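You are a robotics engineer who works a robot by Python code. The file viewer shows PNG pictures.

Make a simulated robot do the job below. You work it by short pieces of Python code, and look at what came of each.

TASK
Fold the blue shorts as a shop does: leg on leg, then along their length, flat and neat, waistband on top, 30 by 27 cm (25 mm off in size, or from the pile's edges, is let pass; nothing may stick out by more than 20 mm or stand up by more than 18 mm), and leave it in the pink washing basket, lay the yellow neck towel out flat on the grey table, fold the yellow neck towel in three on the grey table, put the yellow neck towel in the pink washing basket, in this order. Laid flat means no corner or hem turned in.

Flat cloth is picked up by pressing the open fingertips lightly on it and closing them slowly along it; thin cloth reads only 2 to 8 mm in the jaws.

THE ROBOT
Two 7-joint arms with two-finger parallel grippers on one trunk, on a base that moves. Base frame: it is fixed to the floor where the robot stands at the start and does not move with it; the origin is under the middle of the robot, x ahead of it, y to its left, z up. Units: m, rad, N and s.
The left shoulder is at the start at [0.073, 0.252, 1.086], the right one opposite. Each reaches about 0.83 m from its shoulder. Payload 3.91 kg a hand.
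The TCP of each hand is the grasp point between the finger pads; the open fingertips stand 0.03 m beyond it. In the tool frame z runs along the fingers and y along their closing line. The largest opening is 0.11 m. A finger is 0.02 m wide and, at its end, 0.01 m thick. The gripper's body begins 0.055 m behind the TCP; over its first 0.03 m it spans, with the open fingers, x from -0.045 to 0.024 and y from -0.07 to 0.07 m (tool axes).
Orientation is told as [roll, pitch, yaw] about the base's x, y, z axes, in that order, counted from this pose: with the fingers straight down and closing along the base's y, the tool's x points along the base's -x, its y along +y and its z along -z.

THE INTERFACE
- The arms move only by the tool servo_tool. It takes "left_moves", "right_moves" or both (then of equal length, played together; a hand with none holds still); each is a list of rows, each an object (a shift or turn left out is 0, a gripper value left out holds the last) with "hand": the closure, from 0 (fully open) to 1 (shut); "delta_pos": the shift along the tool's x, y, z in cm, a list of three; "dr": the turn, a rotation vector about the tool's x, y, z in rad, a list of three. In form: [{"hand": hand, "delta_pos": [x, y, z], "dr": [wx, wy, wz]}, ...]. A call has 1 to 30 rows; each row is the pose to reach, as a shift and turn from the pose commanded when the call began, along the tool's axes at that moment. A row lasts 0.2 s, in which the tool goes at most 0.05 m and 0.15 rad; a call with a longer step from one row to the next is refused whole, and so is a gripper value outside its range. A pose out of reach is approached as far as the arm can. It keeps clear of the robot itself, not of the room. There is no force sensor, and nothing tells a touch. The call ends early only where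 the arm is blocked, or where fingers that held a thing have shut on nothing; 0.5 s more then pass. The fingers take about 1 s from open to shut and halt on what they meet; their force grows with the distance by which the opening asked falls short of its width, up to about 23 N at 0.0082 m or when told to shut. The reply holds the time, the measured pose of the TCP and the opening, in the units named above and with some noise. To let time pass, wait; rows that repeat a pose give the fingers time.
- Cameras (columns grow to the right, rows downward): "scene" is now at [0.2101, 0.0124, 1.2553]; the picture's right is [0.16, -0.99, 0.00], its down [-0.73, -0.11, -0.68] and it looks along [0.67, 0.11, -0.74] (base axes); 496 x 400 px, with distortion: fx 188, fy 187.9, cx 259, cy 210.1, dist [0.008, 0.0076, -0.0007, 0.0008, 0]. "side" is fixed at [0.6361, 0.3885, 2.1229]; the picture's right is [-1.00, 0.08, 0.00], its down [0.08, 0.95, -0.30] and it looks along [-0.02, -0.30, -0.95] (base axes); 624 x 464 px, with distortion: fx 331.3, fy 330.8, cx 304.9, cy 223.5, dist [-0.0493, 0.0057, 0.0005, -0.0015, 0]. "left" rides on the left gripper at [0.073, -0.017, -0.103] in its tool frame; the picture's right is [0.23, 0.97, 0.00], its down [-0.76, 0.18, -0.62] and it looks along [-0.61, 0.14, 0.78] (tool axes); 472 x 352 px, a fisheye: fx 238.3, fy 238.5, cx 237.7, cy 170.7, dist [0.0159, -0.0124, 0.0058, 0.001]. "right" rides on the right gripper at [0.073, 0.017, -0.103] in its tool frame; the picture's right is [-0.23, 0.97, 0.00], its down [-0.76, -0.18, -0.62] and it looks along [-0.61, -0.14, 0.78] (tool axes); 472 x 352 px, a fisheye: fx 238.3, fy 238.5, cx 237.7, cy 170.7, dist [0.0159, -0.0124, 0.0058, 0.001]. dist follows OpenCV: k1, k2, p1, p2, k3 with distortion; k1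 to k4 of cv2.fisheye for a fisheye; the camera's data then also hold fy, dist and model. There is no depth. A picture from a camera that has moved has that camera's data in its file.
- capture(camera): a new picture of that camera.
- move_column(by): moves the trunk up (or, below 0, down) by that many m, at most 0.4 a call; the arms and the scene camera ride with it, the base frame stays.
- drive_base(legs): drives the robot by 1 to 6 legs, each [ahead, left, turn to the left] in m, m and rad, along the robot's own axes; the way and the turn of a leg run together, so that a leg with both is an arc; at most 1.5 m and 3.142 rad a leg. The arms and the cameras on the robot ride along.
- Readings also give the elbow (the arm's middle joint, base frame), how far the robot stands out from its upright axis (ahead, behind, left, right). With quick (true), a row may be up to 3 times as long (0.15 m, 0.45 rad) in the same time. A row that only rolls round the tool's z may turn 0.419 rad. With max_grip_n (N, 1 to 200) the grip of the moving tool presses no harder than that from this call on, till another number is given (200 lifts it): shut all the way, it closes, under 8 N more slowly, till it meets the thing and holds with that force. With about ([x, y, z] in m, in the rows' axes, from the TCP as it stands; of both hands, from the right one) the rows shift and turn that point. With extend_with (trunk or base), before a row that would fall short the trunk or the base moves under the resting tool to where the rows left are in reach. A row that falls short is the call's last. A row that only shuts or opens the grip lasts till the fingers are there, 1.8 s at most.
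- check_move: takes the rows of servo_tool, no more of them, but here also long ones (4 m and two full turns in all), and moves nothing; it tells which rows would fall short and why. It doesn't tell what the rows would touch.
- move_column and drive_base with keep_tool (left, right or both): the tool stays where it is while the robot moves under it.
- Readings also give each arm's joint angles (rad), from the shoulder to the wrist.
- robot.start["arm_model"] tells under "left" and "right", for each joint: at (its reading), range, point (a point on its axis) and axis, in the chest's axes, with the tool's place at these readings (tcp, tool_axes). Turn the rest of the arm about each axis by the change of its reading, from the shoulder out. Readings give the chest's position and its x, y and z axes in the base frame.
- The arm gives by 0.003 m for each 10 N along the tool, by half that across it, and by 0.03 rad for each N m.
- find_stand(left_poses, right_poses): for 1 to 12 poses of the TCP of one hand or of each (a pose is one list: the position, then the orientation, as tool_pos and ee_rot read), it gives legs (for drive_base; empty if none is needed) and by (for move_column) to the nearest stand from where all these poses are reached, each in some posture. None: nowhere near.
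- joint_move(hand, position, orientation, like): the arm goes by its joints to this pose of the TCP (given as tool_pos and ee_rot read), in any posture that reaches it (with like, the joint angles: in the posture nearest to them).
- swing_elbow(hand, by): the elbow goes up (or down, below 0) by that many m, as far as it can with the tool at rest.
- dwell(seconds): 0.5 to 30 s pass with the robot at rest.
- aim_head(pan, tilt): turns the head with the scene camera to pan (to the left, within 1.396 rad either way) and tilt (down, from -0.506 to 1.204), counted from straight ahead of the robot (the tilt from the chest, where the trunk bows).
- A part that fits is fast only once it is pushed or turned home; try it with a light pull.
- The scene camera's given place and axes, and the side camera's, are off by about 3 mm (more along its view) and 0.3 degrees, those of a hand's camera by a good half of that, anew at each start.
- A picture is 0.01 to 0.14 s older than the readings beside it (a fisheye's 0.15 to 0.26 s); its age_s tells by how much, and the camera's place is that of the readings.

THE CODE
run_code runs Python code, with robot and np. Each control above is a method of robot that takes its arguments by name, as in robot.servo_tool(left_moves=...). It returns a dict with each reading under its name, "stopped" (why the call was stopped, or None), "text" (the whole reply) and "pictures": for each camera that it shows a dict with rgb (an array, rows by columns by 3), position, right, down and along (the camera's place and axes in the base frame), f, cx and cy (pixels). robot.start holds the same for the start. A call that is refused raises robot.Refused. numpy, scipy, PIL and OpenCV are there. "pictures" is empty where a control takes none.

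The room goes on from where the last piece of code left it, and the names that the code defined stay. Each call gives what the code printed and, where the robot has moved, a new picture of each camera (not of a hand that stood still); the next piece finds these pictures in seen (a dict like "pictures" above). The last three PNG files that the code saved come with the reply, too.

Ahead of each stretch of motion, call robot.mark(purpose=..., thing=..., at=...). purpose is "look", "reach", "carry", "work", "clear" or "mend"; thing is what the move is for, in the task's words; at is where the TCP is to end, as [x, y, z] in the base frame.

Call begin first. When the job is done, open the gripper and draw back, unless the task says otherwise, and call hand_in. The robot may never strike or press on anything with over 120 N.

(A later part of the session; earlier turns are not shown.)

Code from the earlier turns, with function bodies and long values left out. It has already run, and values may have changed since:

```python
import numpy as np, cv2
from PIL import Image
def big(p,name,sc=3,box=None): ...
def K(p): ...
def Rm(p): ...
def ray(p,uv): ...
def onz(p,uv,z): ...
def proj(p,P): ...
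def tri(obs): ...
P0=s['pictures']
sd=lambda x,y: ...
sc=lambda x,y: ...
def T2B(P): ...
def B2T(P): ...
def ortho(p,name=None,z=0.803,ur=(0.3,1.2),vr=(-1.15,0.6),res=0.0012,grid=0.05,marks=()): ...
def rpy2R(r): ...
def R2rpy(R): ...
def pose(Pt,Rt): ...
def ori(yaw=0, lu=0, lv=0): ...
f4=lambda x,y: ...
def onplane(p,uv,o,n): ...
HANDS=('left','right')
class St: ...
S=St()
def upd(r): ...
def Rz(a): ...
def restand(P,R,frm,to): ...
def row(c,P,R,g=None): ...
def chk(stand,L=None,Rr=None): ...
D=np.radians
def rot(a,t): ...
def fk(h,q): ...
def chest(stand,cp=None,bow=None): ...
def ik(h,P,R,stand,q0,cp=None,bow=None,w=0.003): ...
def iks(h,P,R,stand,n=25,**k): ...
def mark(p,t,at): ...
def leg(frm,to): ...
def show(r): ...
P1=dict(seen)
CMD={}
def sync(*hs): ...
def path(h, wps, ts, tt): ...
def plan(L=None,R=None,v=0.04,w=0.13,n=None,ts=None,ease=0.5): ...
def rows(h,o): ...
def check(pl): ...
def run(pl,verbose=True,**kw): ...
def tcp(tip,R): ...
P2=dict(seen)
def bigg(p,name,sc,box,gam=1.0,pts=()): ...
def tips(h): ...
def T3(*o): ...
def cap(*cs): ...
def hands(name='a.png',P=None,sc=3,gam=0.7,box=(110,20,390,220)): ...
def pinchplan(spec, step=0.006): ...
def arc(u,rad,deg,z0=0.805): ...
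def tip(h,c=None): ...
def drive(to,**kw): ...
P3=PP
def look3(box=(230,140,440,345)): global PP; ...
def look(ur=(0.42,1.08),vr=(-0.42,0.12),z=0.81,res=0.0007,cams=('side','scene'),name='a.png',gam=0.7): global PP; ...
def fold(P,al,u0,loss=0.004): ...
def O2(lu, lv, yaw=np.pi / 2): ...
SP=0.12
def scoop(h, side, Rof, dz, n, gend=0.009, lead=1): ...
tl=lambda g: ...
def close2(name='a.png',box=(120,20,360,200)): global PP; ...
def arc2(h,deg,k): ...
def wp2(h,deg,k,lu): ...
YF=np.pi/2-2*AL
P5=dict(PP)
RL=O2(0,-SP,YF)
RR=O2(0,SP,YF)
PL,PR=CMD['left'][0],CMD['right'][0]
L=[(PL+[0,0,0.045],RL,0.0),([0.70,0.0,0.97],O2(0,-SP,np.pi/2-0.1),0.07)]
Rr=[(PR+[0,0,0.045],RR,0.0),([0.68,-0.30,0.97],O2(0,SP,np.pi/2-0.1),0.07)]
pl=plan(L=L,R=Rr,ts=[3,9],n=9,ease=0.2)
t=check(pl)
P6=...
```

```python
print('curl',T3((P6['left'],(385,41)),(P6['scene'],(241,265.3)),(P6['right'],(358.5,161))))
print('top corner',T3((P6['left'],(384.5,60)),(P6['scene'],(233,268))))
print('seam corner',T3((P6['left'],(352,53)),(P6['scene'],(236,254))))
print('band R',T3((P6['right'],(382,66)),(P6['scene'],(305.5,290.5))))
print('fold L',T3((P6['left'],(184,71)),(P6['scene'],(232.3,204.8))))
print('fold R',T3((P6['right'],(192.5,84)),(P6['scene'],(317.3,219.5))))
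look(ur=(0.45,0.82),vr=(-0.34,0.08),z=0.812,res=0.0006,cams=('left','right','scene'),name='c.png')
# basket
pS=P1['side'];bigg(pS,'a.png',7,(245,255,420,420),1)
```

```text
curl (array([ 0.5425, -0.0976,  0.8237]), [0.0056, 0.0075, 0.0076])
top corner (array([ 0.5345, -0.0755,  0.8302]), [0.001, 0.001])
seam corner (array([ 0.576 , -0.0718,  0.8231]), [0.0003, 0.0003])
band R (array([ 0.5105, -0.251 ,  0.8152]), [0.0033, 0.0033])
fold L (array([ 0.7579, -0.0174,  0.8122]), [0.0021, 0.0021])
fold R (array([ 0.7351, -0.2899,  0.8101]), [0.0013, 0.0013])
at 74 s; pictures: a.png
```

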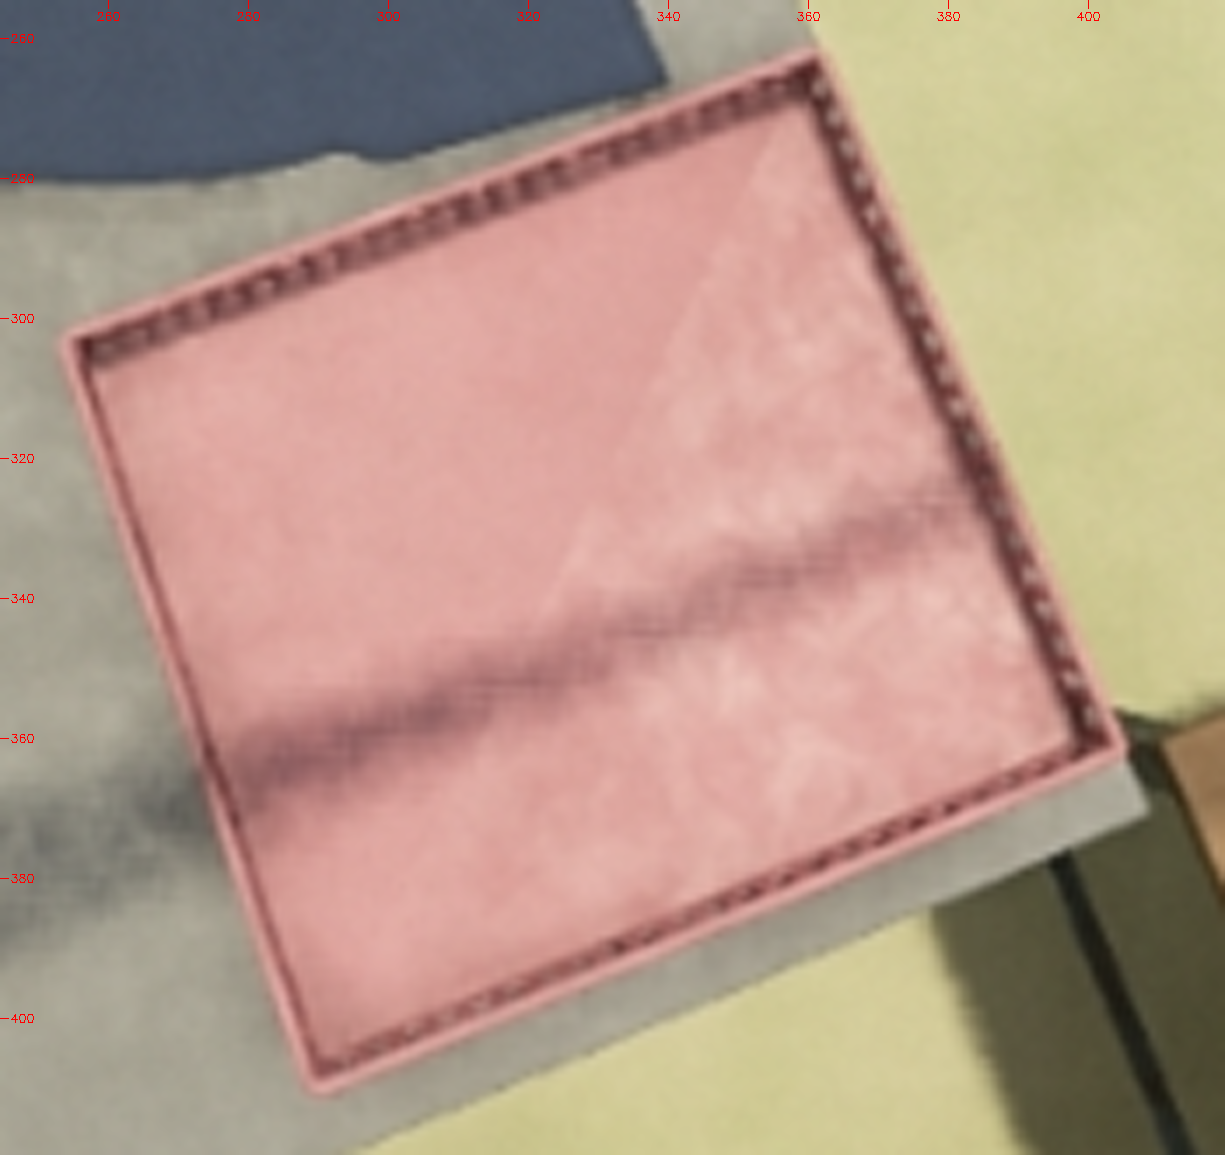

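```python
bigg(P3['side'],'a.png',14,(222,65,290,140),0.9)
ims=[bigg(P2['left'],None,4,(0,30,120,230),0.9),bigg(P0['scene'],None,10,(416,150,496,230),0.9)]
Image.fromarray(np.hstack(ims)).save('b.png')
ortho(P3['side'],'c.png',z=0.815,ur=(0.45,0.75),vr=(-1.05,-0.65),res=0.0004,grid=0.025);
```

```text
at 74 s; pictures: a.png, b.png, c.png
```

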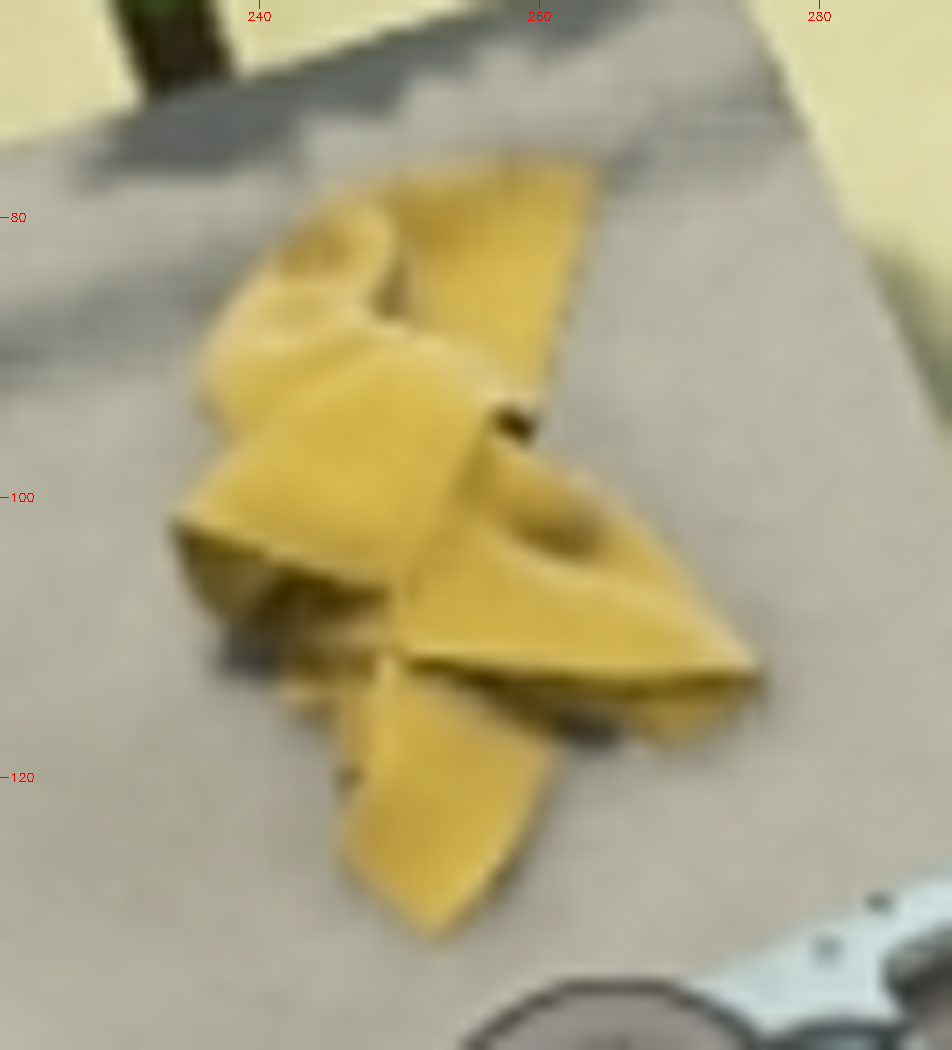

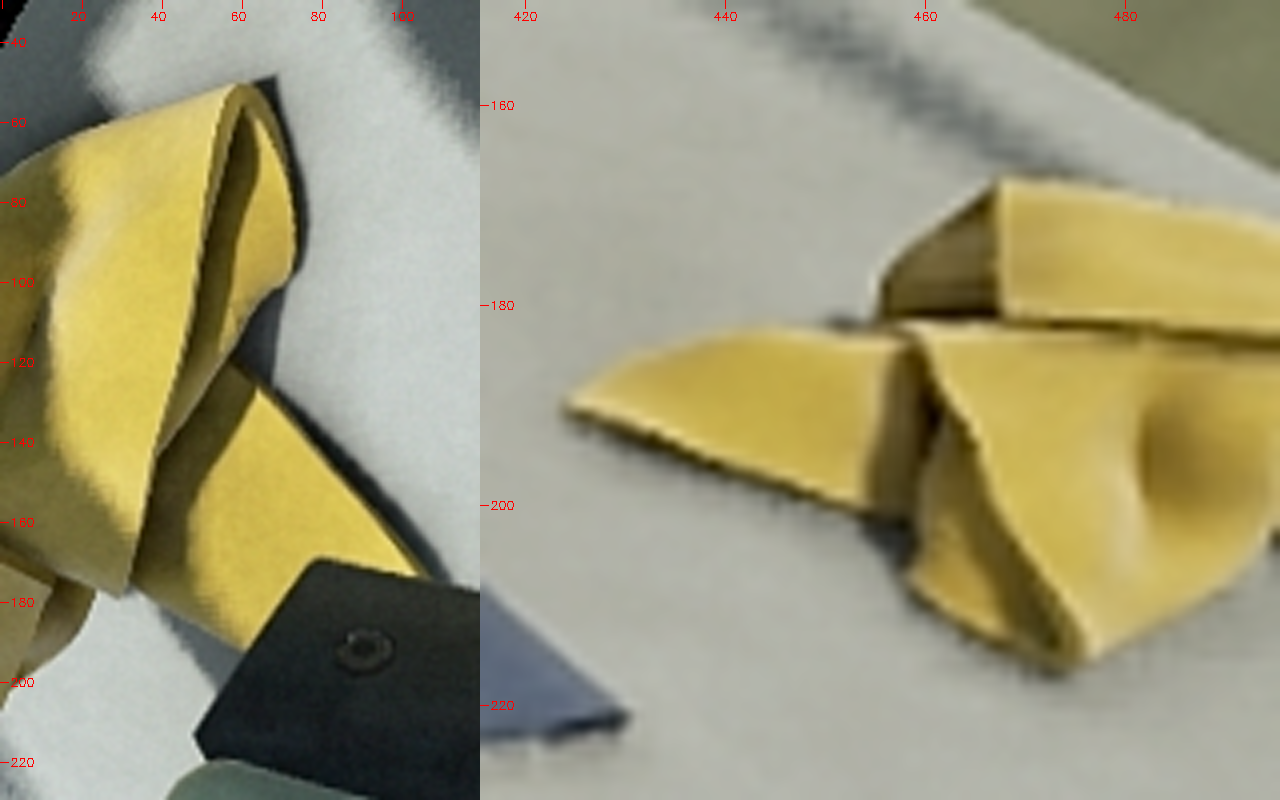

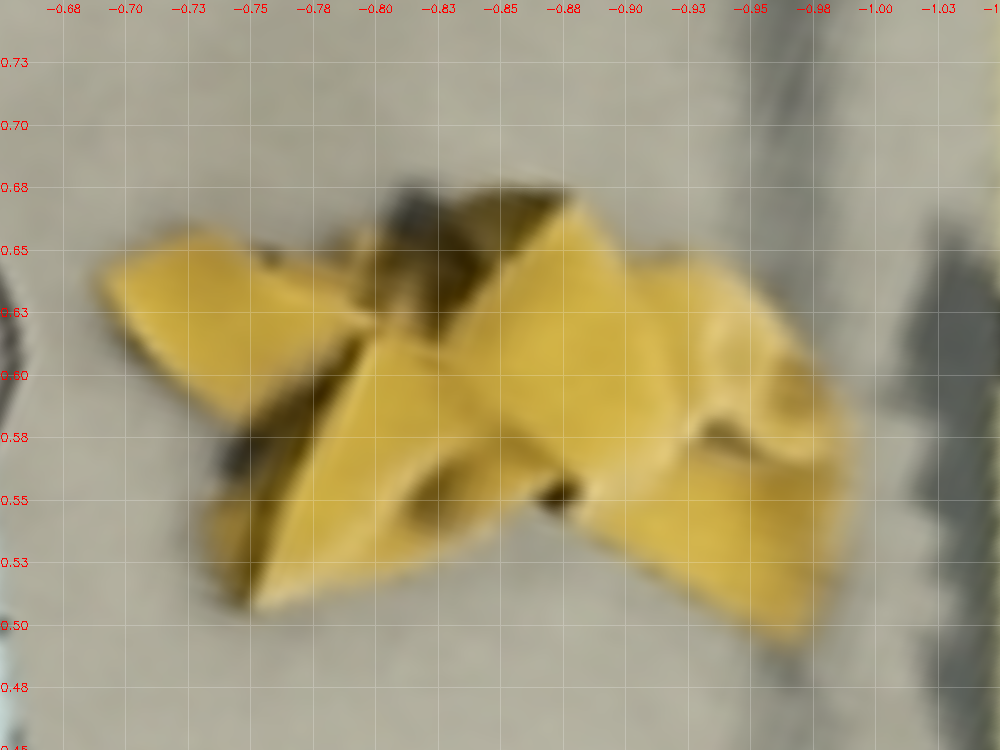

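```python
Y3=np.pi/2-D(5.3);SP3=0.05
RL=O2(-0.14,-SP3,Y3);RR=O2(-0.14,SP3,Y3)
pl=plan(L=[(tcp([0.739,-0.066,0.85],RL),RL,0.05)],R=[(tcp([0.723,-0.247,0.845],RR),RR,0.05)],n=5,ease=0.8);t=check(pl);print(t)
if 'short' not in t:
    r=run(pl);look(ur=(0.66,0.80),vr=(-0.33,0.03),z=0.81,res=0.0004,cams=('left','right'),name='b.png')
```

```text
every row is in reach
t 75.9 rows 5 chest z 1.0987
  left [ 0.7431 -0.0649  0.8789] err mm [-0.2  0.  -0.8] rot err [ 0.003 -0.    -0.002] w 0.049 q [2.159, 0.29, -1.754, 1.087, -1.321, 1.524, -0.885]
  right [ 0.7268 -0.249   0.874 ] err mm [-0.3 -0.2 -0.7] rot err [0.    0.001 0.002] w 0.0497 q [2.096, 0.223, -1.648, 1.11, 1.744, -1.536, -0.616]
at 76 s; pictures: scene, right, left, side, b.png
```

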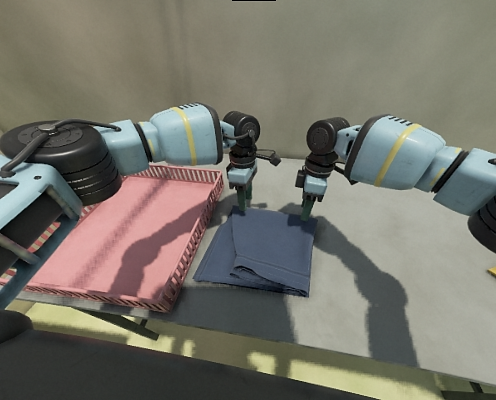

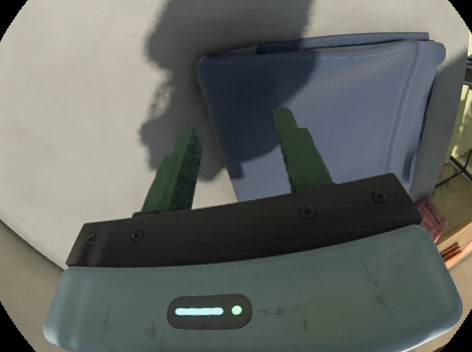

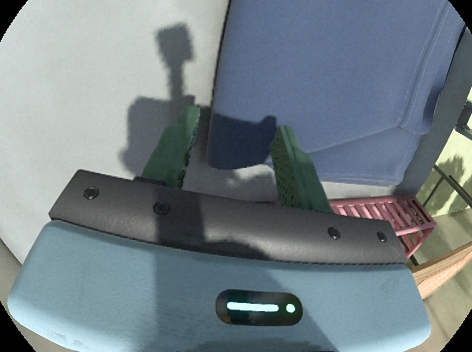

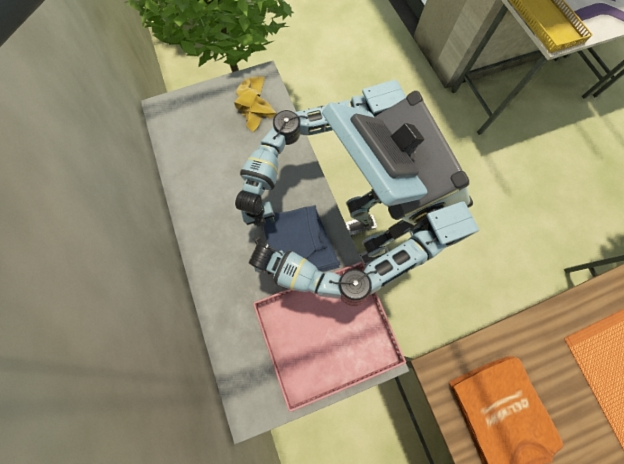

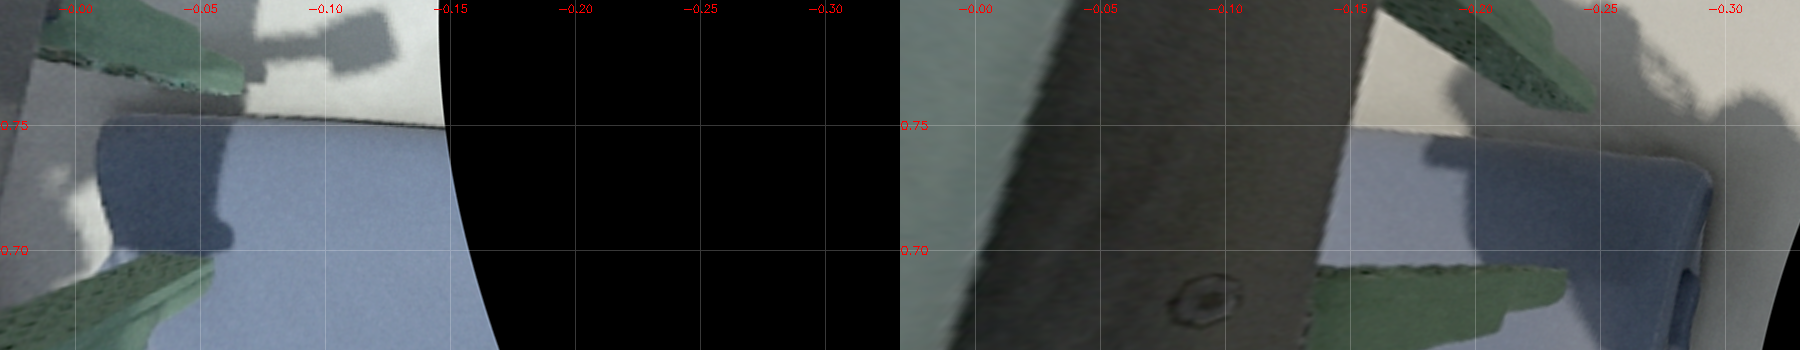

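```python
pl=plan(L=[(tcp([0.739,-0.066,0.807],RL),RL,0.05)],R=[(tcp([0.725,-0.247,0.798],RR),RR,0.05)],n=4,ease=1);r=run(pl)
def ez(h): return S.__dict__[h][0][2]-CMD[h][0][2]
tl=lambda g:min(0.24,np.arcsin(0.0081/(g+0.008)))
dz={h:float(np.clip(ez(h)-0.0028,-0.003,0.005)) for h in HANDS};print(dz)
pl={'left':scoop('left',1,lambda g:O2(-tl(g),-SP3,Y3),dz['left'],7,gend=0.015),'right':scoop('right',1,lambda g:O2(-tl(g),SP3,Y3),dz['right'],7,gend=0.015)}
t=check(pl);print(t)
if 'short' not in t: r=run(pl);close2(box=(120,0,360,200));bigg(cap('scene')['scene'],'b.png',8,(180,180,340,310),0.7)
```

```text
t 77.0 rows 4 chest z 1.0989
  left [ 0.7437 -0.065   0.8396] err mm [ 0.4 -0.1  2.9] rot err [ 0.003 -0.002 -0.002] w 0.0491 q [2.094, 0.278, -1.77, 1.059, -1.354, 1.468, -0.901]
  right [ 0.7286 -0.2492  0.83  ] err mm [-0.4 -0.3  2.3] rot err [0.    0.001 0.003] w 0.0497 q [2.019, 0.204, -1.658, 1.065, 1.695, -1.484, -0.646]
{'left': 0.0001306454780609892, 'right': -0.00046935452193905573}
every row is in reach
t 79.5 rows 11 chest z 1.0952
  left [ 0.729  -0.0648  0.8424] err mm [ 0.1 -1.3  4.5] rot err [-0.002 -0.002 -0.   ] w 0.0106 q [2.094, 0.267, -1.754, 1.035, -1.297, 1.559, -0.916]
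  right [ 0.7143 -0.2467  0.8324] err mm [-0.2  0.9  4.1] rot err [ 0.009 -0.001 -0.005] w 0.0076 q [2.035, 0.197, -1.672, 1.045, 1.794, -1.534, -0.658]
at 80 s; pictures: scene, right, left, side, a.png, b.png
```

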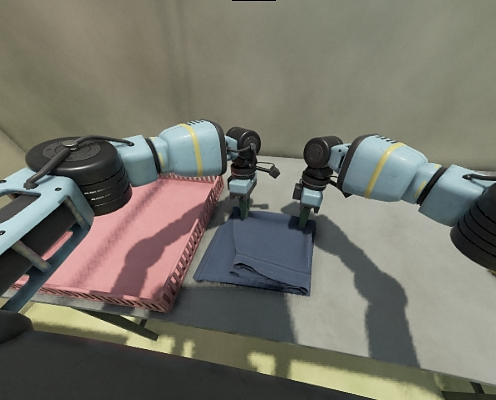

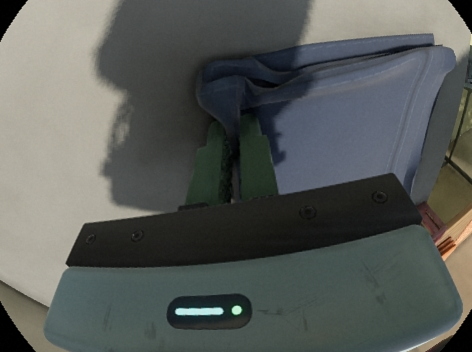

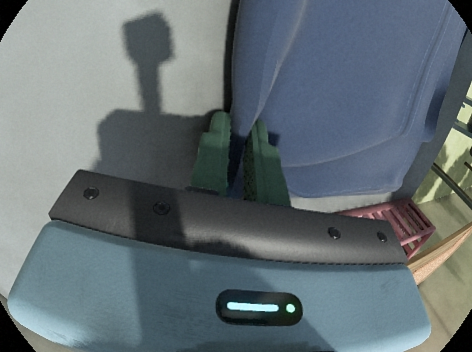

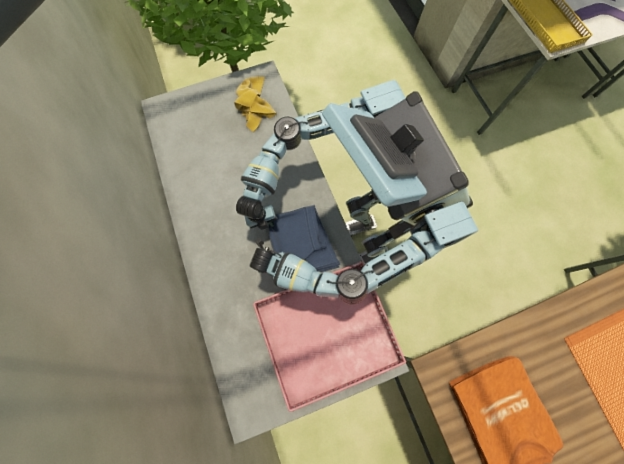

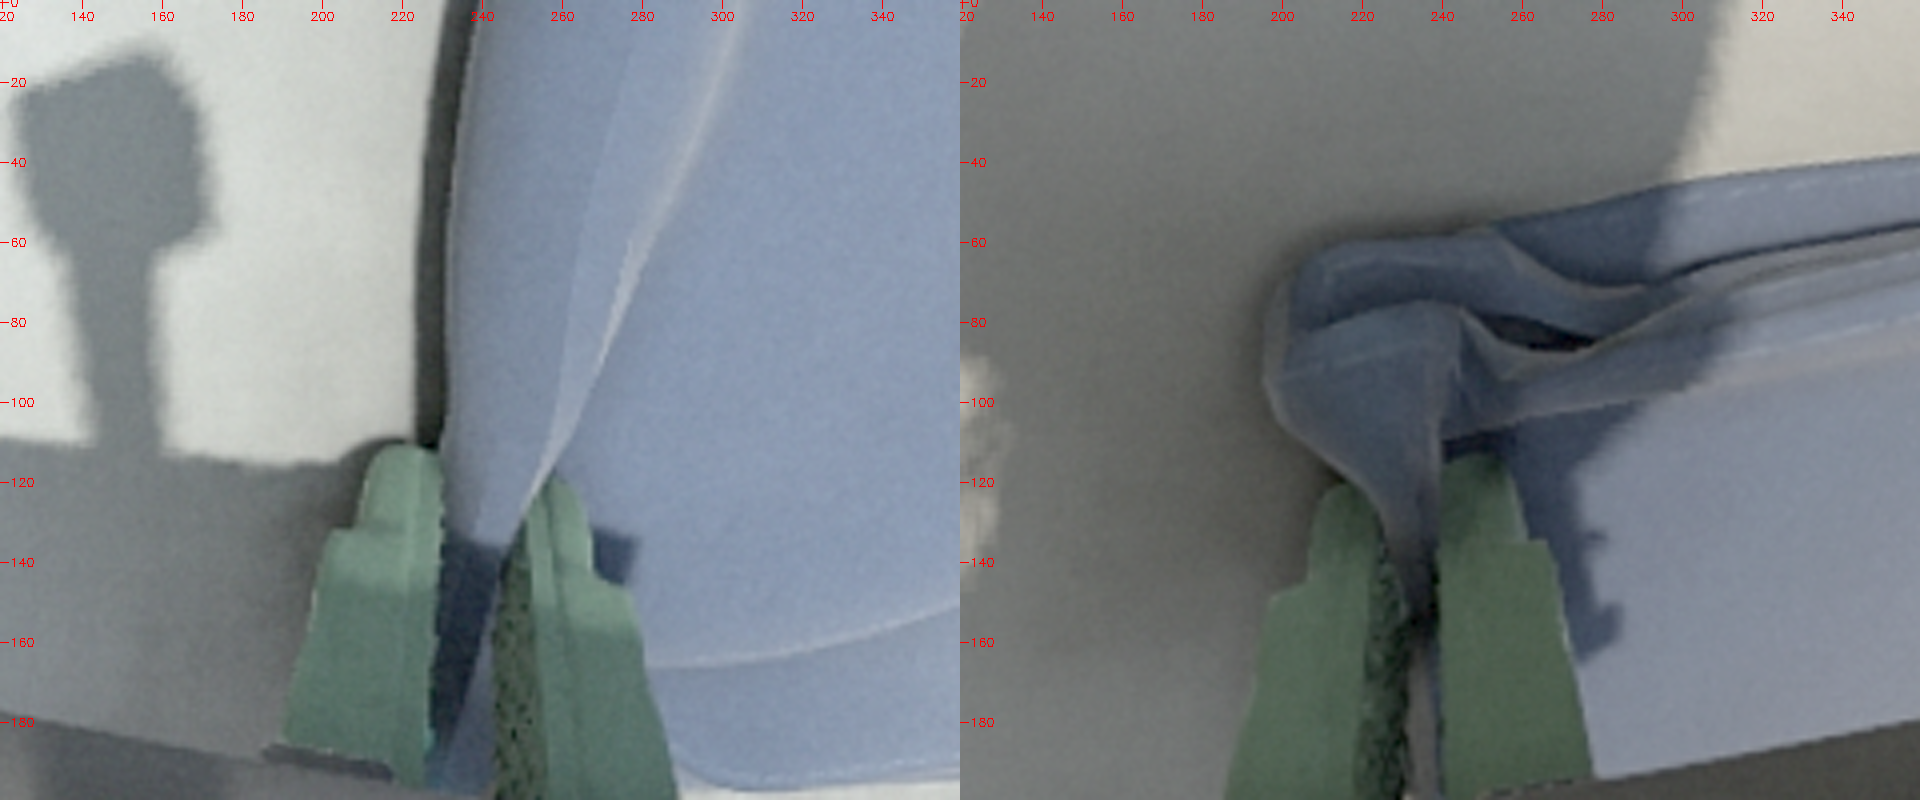

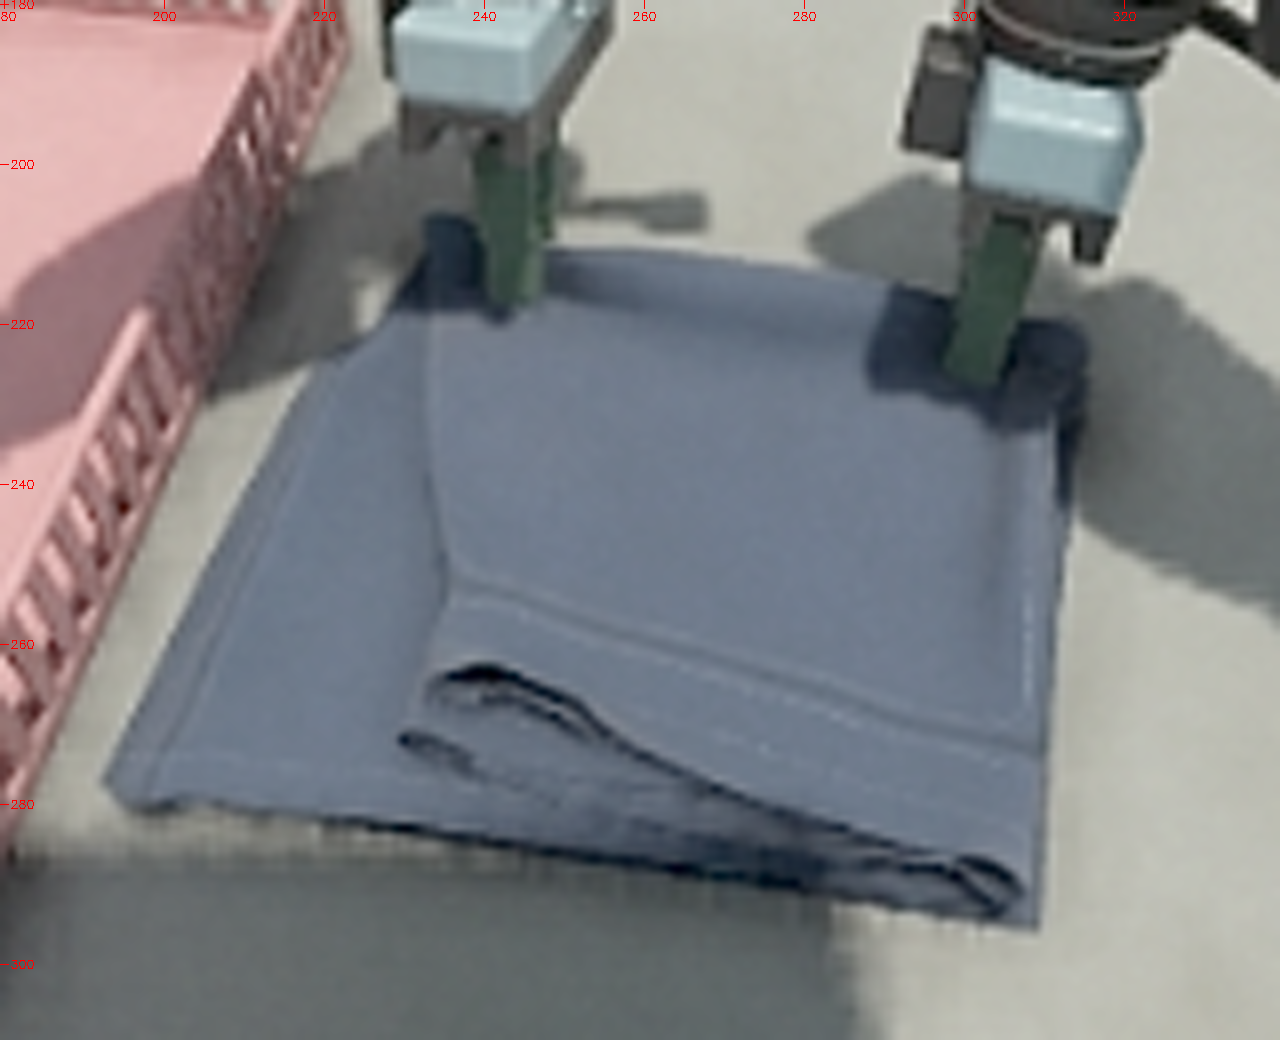

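```python
TL,TR=tip('left'),tip('right');print(TL,TR)
RL=O2(-0.2,-SP3,Y3);RR=O2(-0.2,SP3,Y3)
d1=np.array([-0.035,0.003,0.10])
pl=plan(L=[(tcp(TL+d1+[0,-0.002,0],RL),RL)],R=[(tcp(TR+d1+[0,0.002,0],RR),RR)],n=6,ease=0.8);t=check(pl);print(t)
if 'short' not in t:
    mark('carry','blue shorts',[0.80,0.32,0.85]);r=run(pl);close2(box=(120,0,400,200));bigg(cap('scene')['scene'],'b.png',7,(170,160,350,310),0.7)
```

```text
[ 0.72180895 -0.06569456  0.81328506] [ 0.70740288 -0.24427448  0.80331056]
every row is in reach
t 81.2 rows 6 chest z 1.0965
  left [ 0.6932 -0.064   0.9419] err mm [ 0.3 -0.2 -0.8] rot err [-0.002  0.004 -0.002] w 0.0099 q [2.272, 0.387, -1.712, 1.318, -1.218, 1.634, -0.742]
  right [ 0.678  -0.2414  0.9321] err mm [-0.2 -0.1 -0.6] rot err [-0.001  0.002 -0.   ] w 0.0071 q [2.189, 0.293, -1.6, 1.319, 1.85, -1.63, -0.457]
at 81 s; pictures: scene, right, left, side, b.png
```

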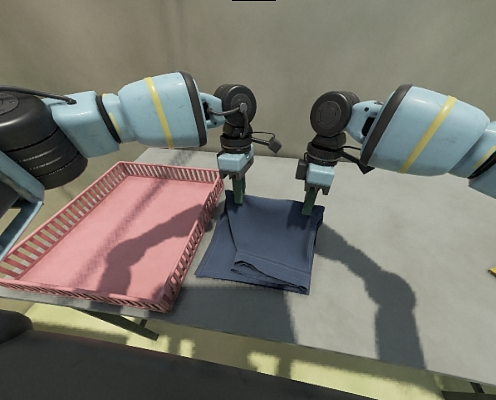

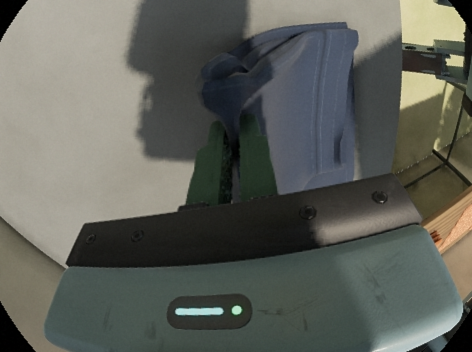

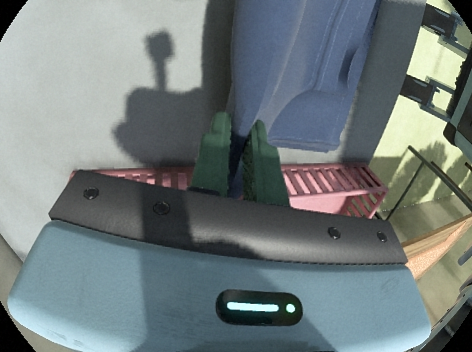

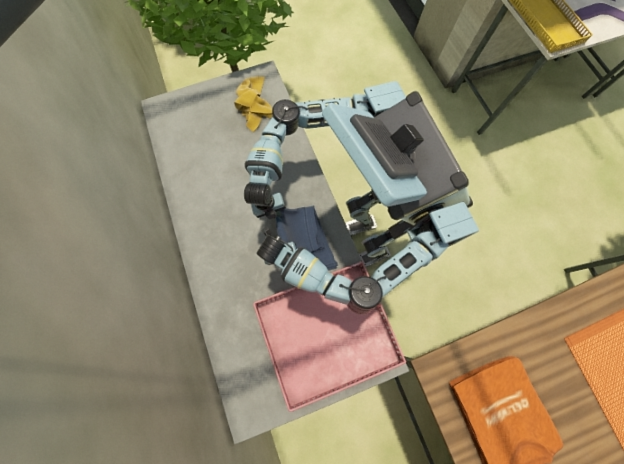

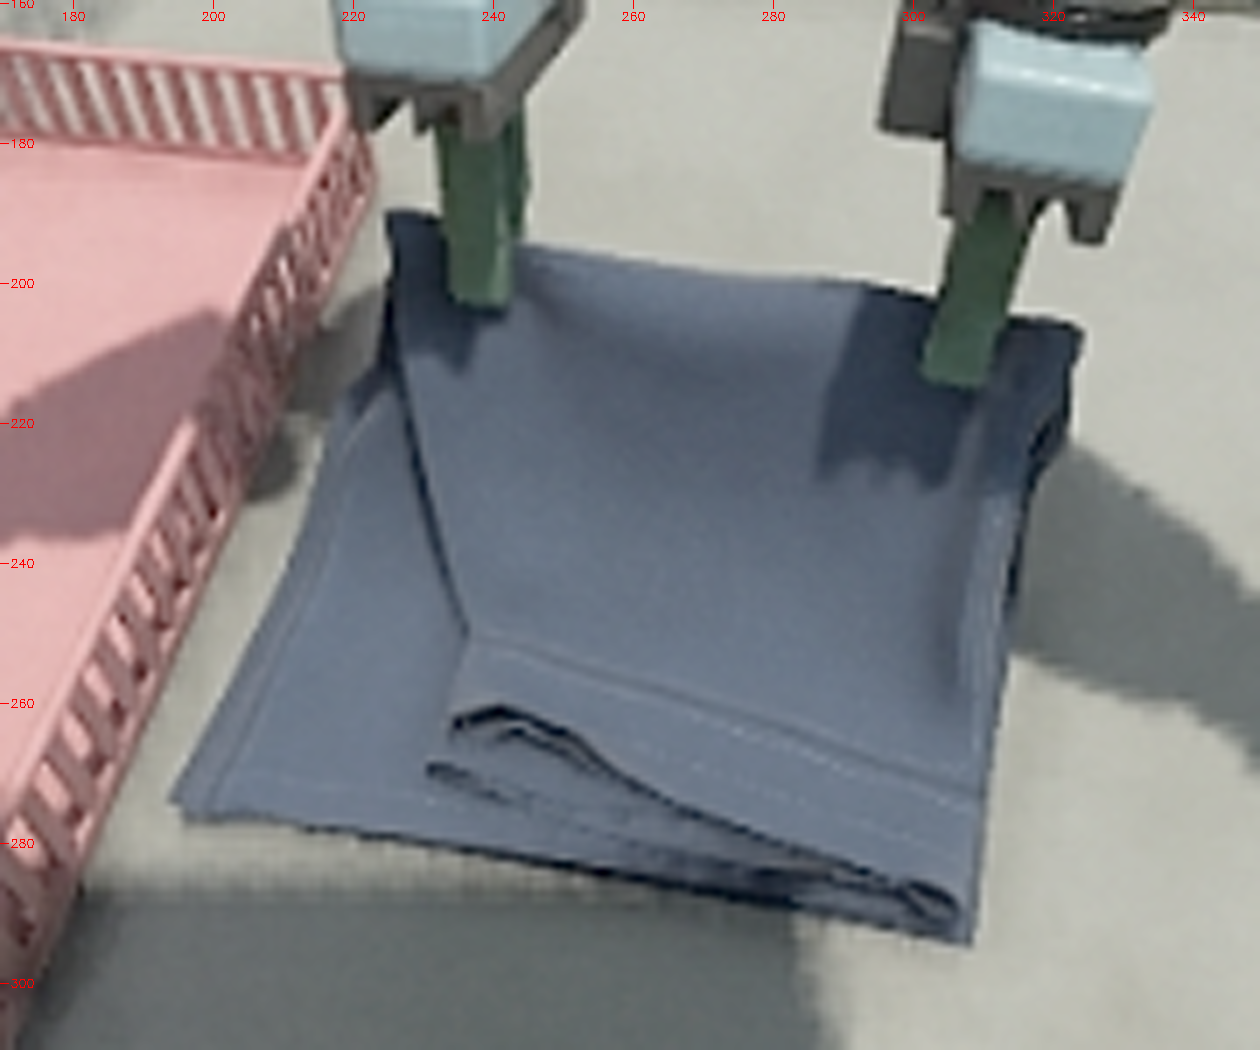

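```python
HW=np.linalg.norm((tip('left')-tip('right'))[:2])/2;print(HW)
DZ=0.005
def both(u,v,z,lu,al=0.0,g=None,sp=SP3,hw=None):
    hw=hw or HW;t=np.array([np.sin(al),np.cos(al),0]);c=np.array([u,v,z])
    Rl=O2(lu,-sp,np.pi/2-al);Rr_=O2(lu,sp,np.pi/2-al)
    return (tcp(c+hw*t+[0,0,DZ],Rl),Rl,g),(tcp(c-hw*t-[0,0,DZ],Rr_),Rr_,g)
def plan2(ws,**k): return plan(L=[w[0] for w in ws],R=[w[1] for w in ws],**k)
pl=plan2([both(0.61,-0.147,1.0,-0.1,D(4.5)),both(0.58,-0.135,1.125,0.0,0)],v=0.022,ease=0.8);t=check(pl);print(t)
if 'short' not in t:
    r=run(pl);PP=cap()
```

```text
0.08755001579308484
every row is in reach
t 84.4 rows 13 chest z 1.0952
  left [ 0.5807 -0.046   1.1595] err mm [ 0.7 -0.  -0.5] rot err [-0.002  0.007 -0.001] w 0.0099 q [2.7, 0.572, -1.539, 1.684, -0.995, 1.799, -0.358]
  right [ 0.5802 -0.2241  1.1493] err mm [ 0.2 -0.1 -0.7] rot err [ 0.001  0.005 -0.003] w 0.0071 q [2.566, 0.321, -1.384, 1.567, 2.04, -1.831, -0.215]
at 87 s; pictures: scene, right, left, side
```

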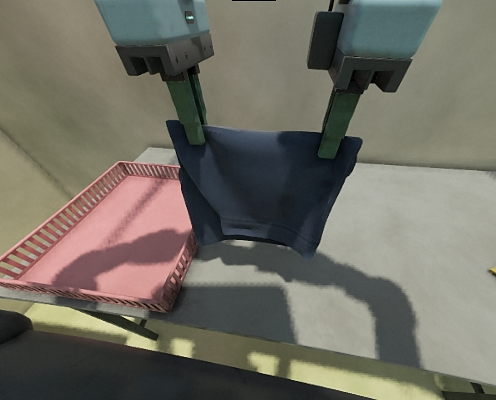

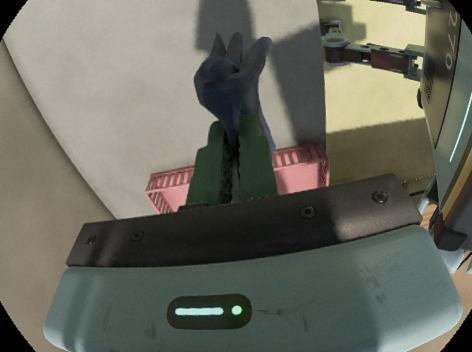

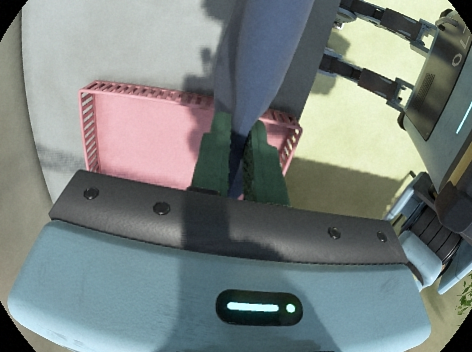

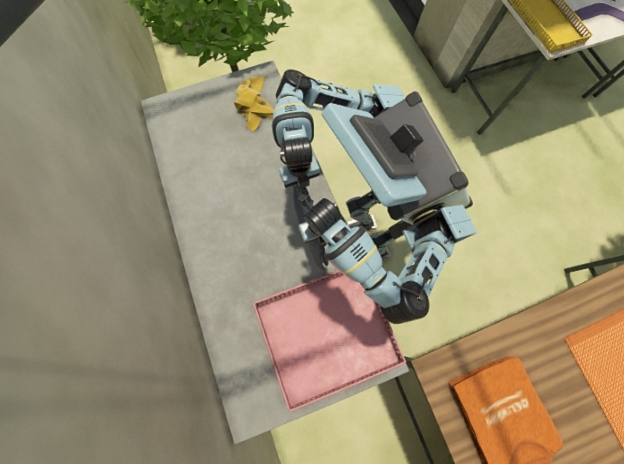

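```python
VB=0.226
lay=[both(0.545,VB,1.045,0.0),both(0.57,VB,1.005,-0.02),both(0.635,VB,0.99,-0.08),both(0.70,VB,0.95,-0.14),both(0.765,VB,0.885,-0.2),both(0.798,VB,0.825,-0.22)]
for u0 in(0.16,0.18,0.2):
    print(u0,chk([u0,0.185,0],[w[0][:2] for w in lay],[w[1][:2] for w in lay]))
```

```text
0.16 right hand would fall short: row 6 (row 6: the arm is stretched; short by 0.007 m and 0.0 rad; the last pose is in reach with the trunk moved by -0.05 m; with extend_with the robot looks for a place from which the rows are in reach)
0.18 every row is in reach
0.2 every row is in reach
at 87 s; pictures: scene, side
```

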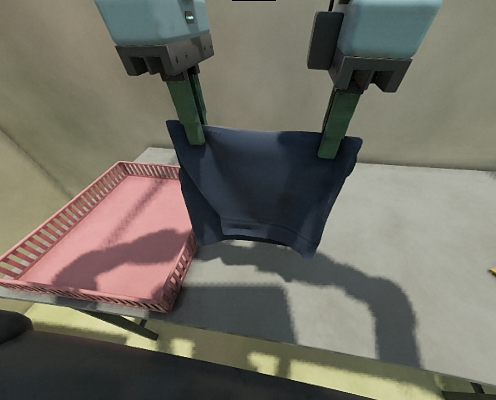

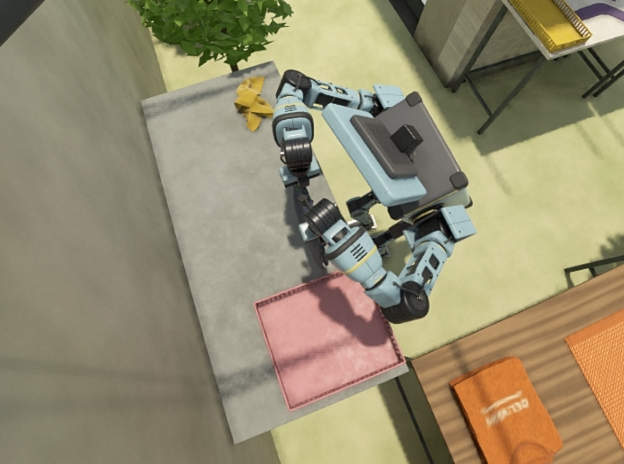

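```python
r=drive([0.19,0.18,0])
pl=plan2([both(0.565,VB,1.075,0.0),both(0.548,VB,1.035,0.0),both(0.575,VB,1.003,-0.02),both(0.635,VB,0.988,-0.08)],v=0.018,ease=0.5);t=check(pl);print(t)
if 'short' not in t and not r['stopped']:
    r=run(pl);PP=cap();bigg(PP['scene'],'b.png',5,(140,140,400,350),0.6);close2(box=(120,0,400,200))
```

```text
t 90.6 stopped None base [ 0.1913  0.1744 -0.009 ] chest [0.189, 0.2377, 1.0952]
  left [0.6398 0.3065 1.1594] rpy [-0.002  0.049  1.569] w 0.0099 q [2.702, 0.572, -1.539, 1.689, -1.002, 1.798, -0.356]
  right [0.64   0.1286 1.1494] rpy [ 0.005 -0.051  1.568] w 0.0071 q [2.566, 0.321, -1.384, 1.567, 2.04, -1.833, -0.215]
[]
every row is in reach
t 94.7 rows 15 chest z 1.0961
  left [0.6376 0.3149 1.0223] err mm [ 0.2 -0.2 -0.6] rot err [-0.001 -0.001 -0.002] w 0.0099 q [2.498, 0.665, -1.663, 1.915, -1.141, 1.587, -0.321]
  right [0.6368 0.1367 1.0128] err mm [-0.6 -0.2 -0.1] rot err [-0.003 -0.005  0.003] w 0.0071 q [2.354, 0.36, -1.515, 1.759, 1.908, -1.63, -0.159]
at 95 s; pictures: scene, right, left, side, b.png
```

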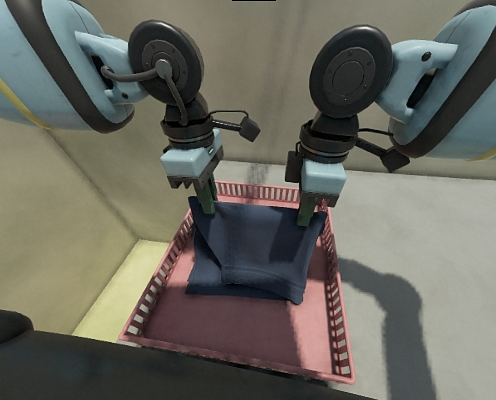

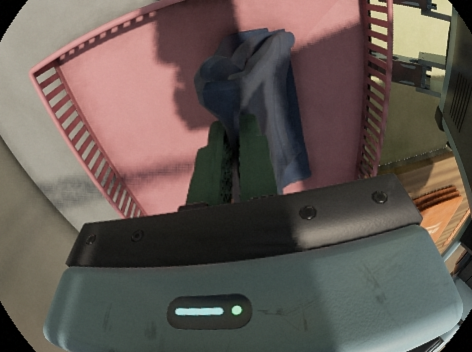

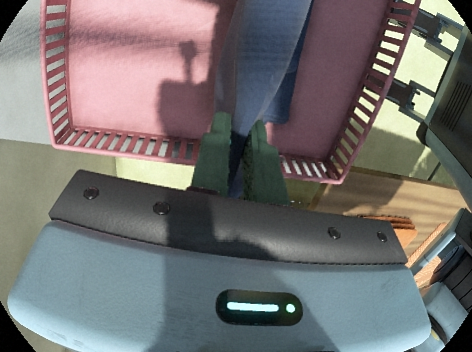

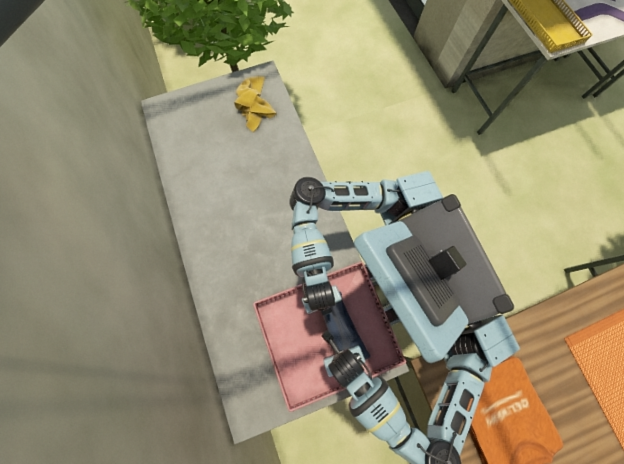

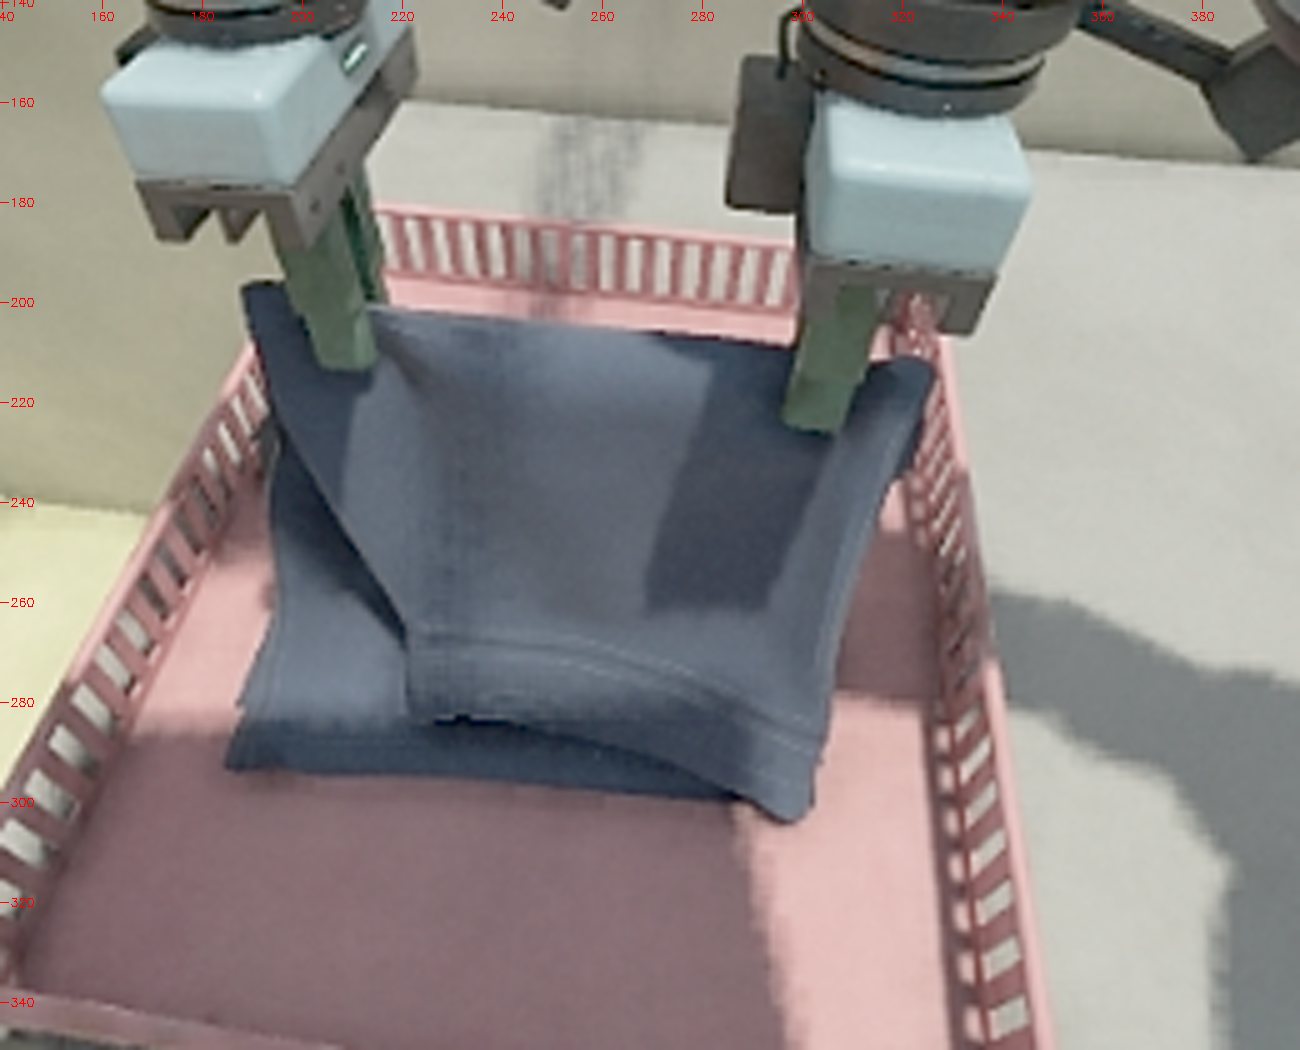

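```python
bigg(PP['right'],'a.png',7,(170,10,330,200),0.5);bigg(PP['left'],'b.png',7,(190,0,330,150),0.5);ortho(cap('scene')['scene'],'c.png',z=0.808,ur=(0.42,0.9),vr=(0.0,0.46),res=0.0006);
```

```text
at 95 s; pictures: a.png, b.png, c.png
```

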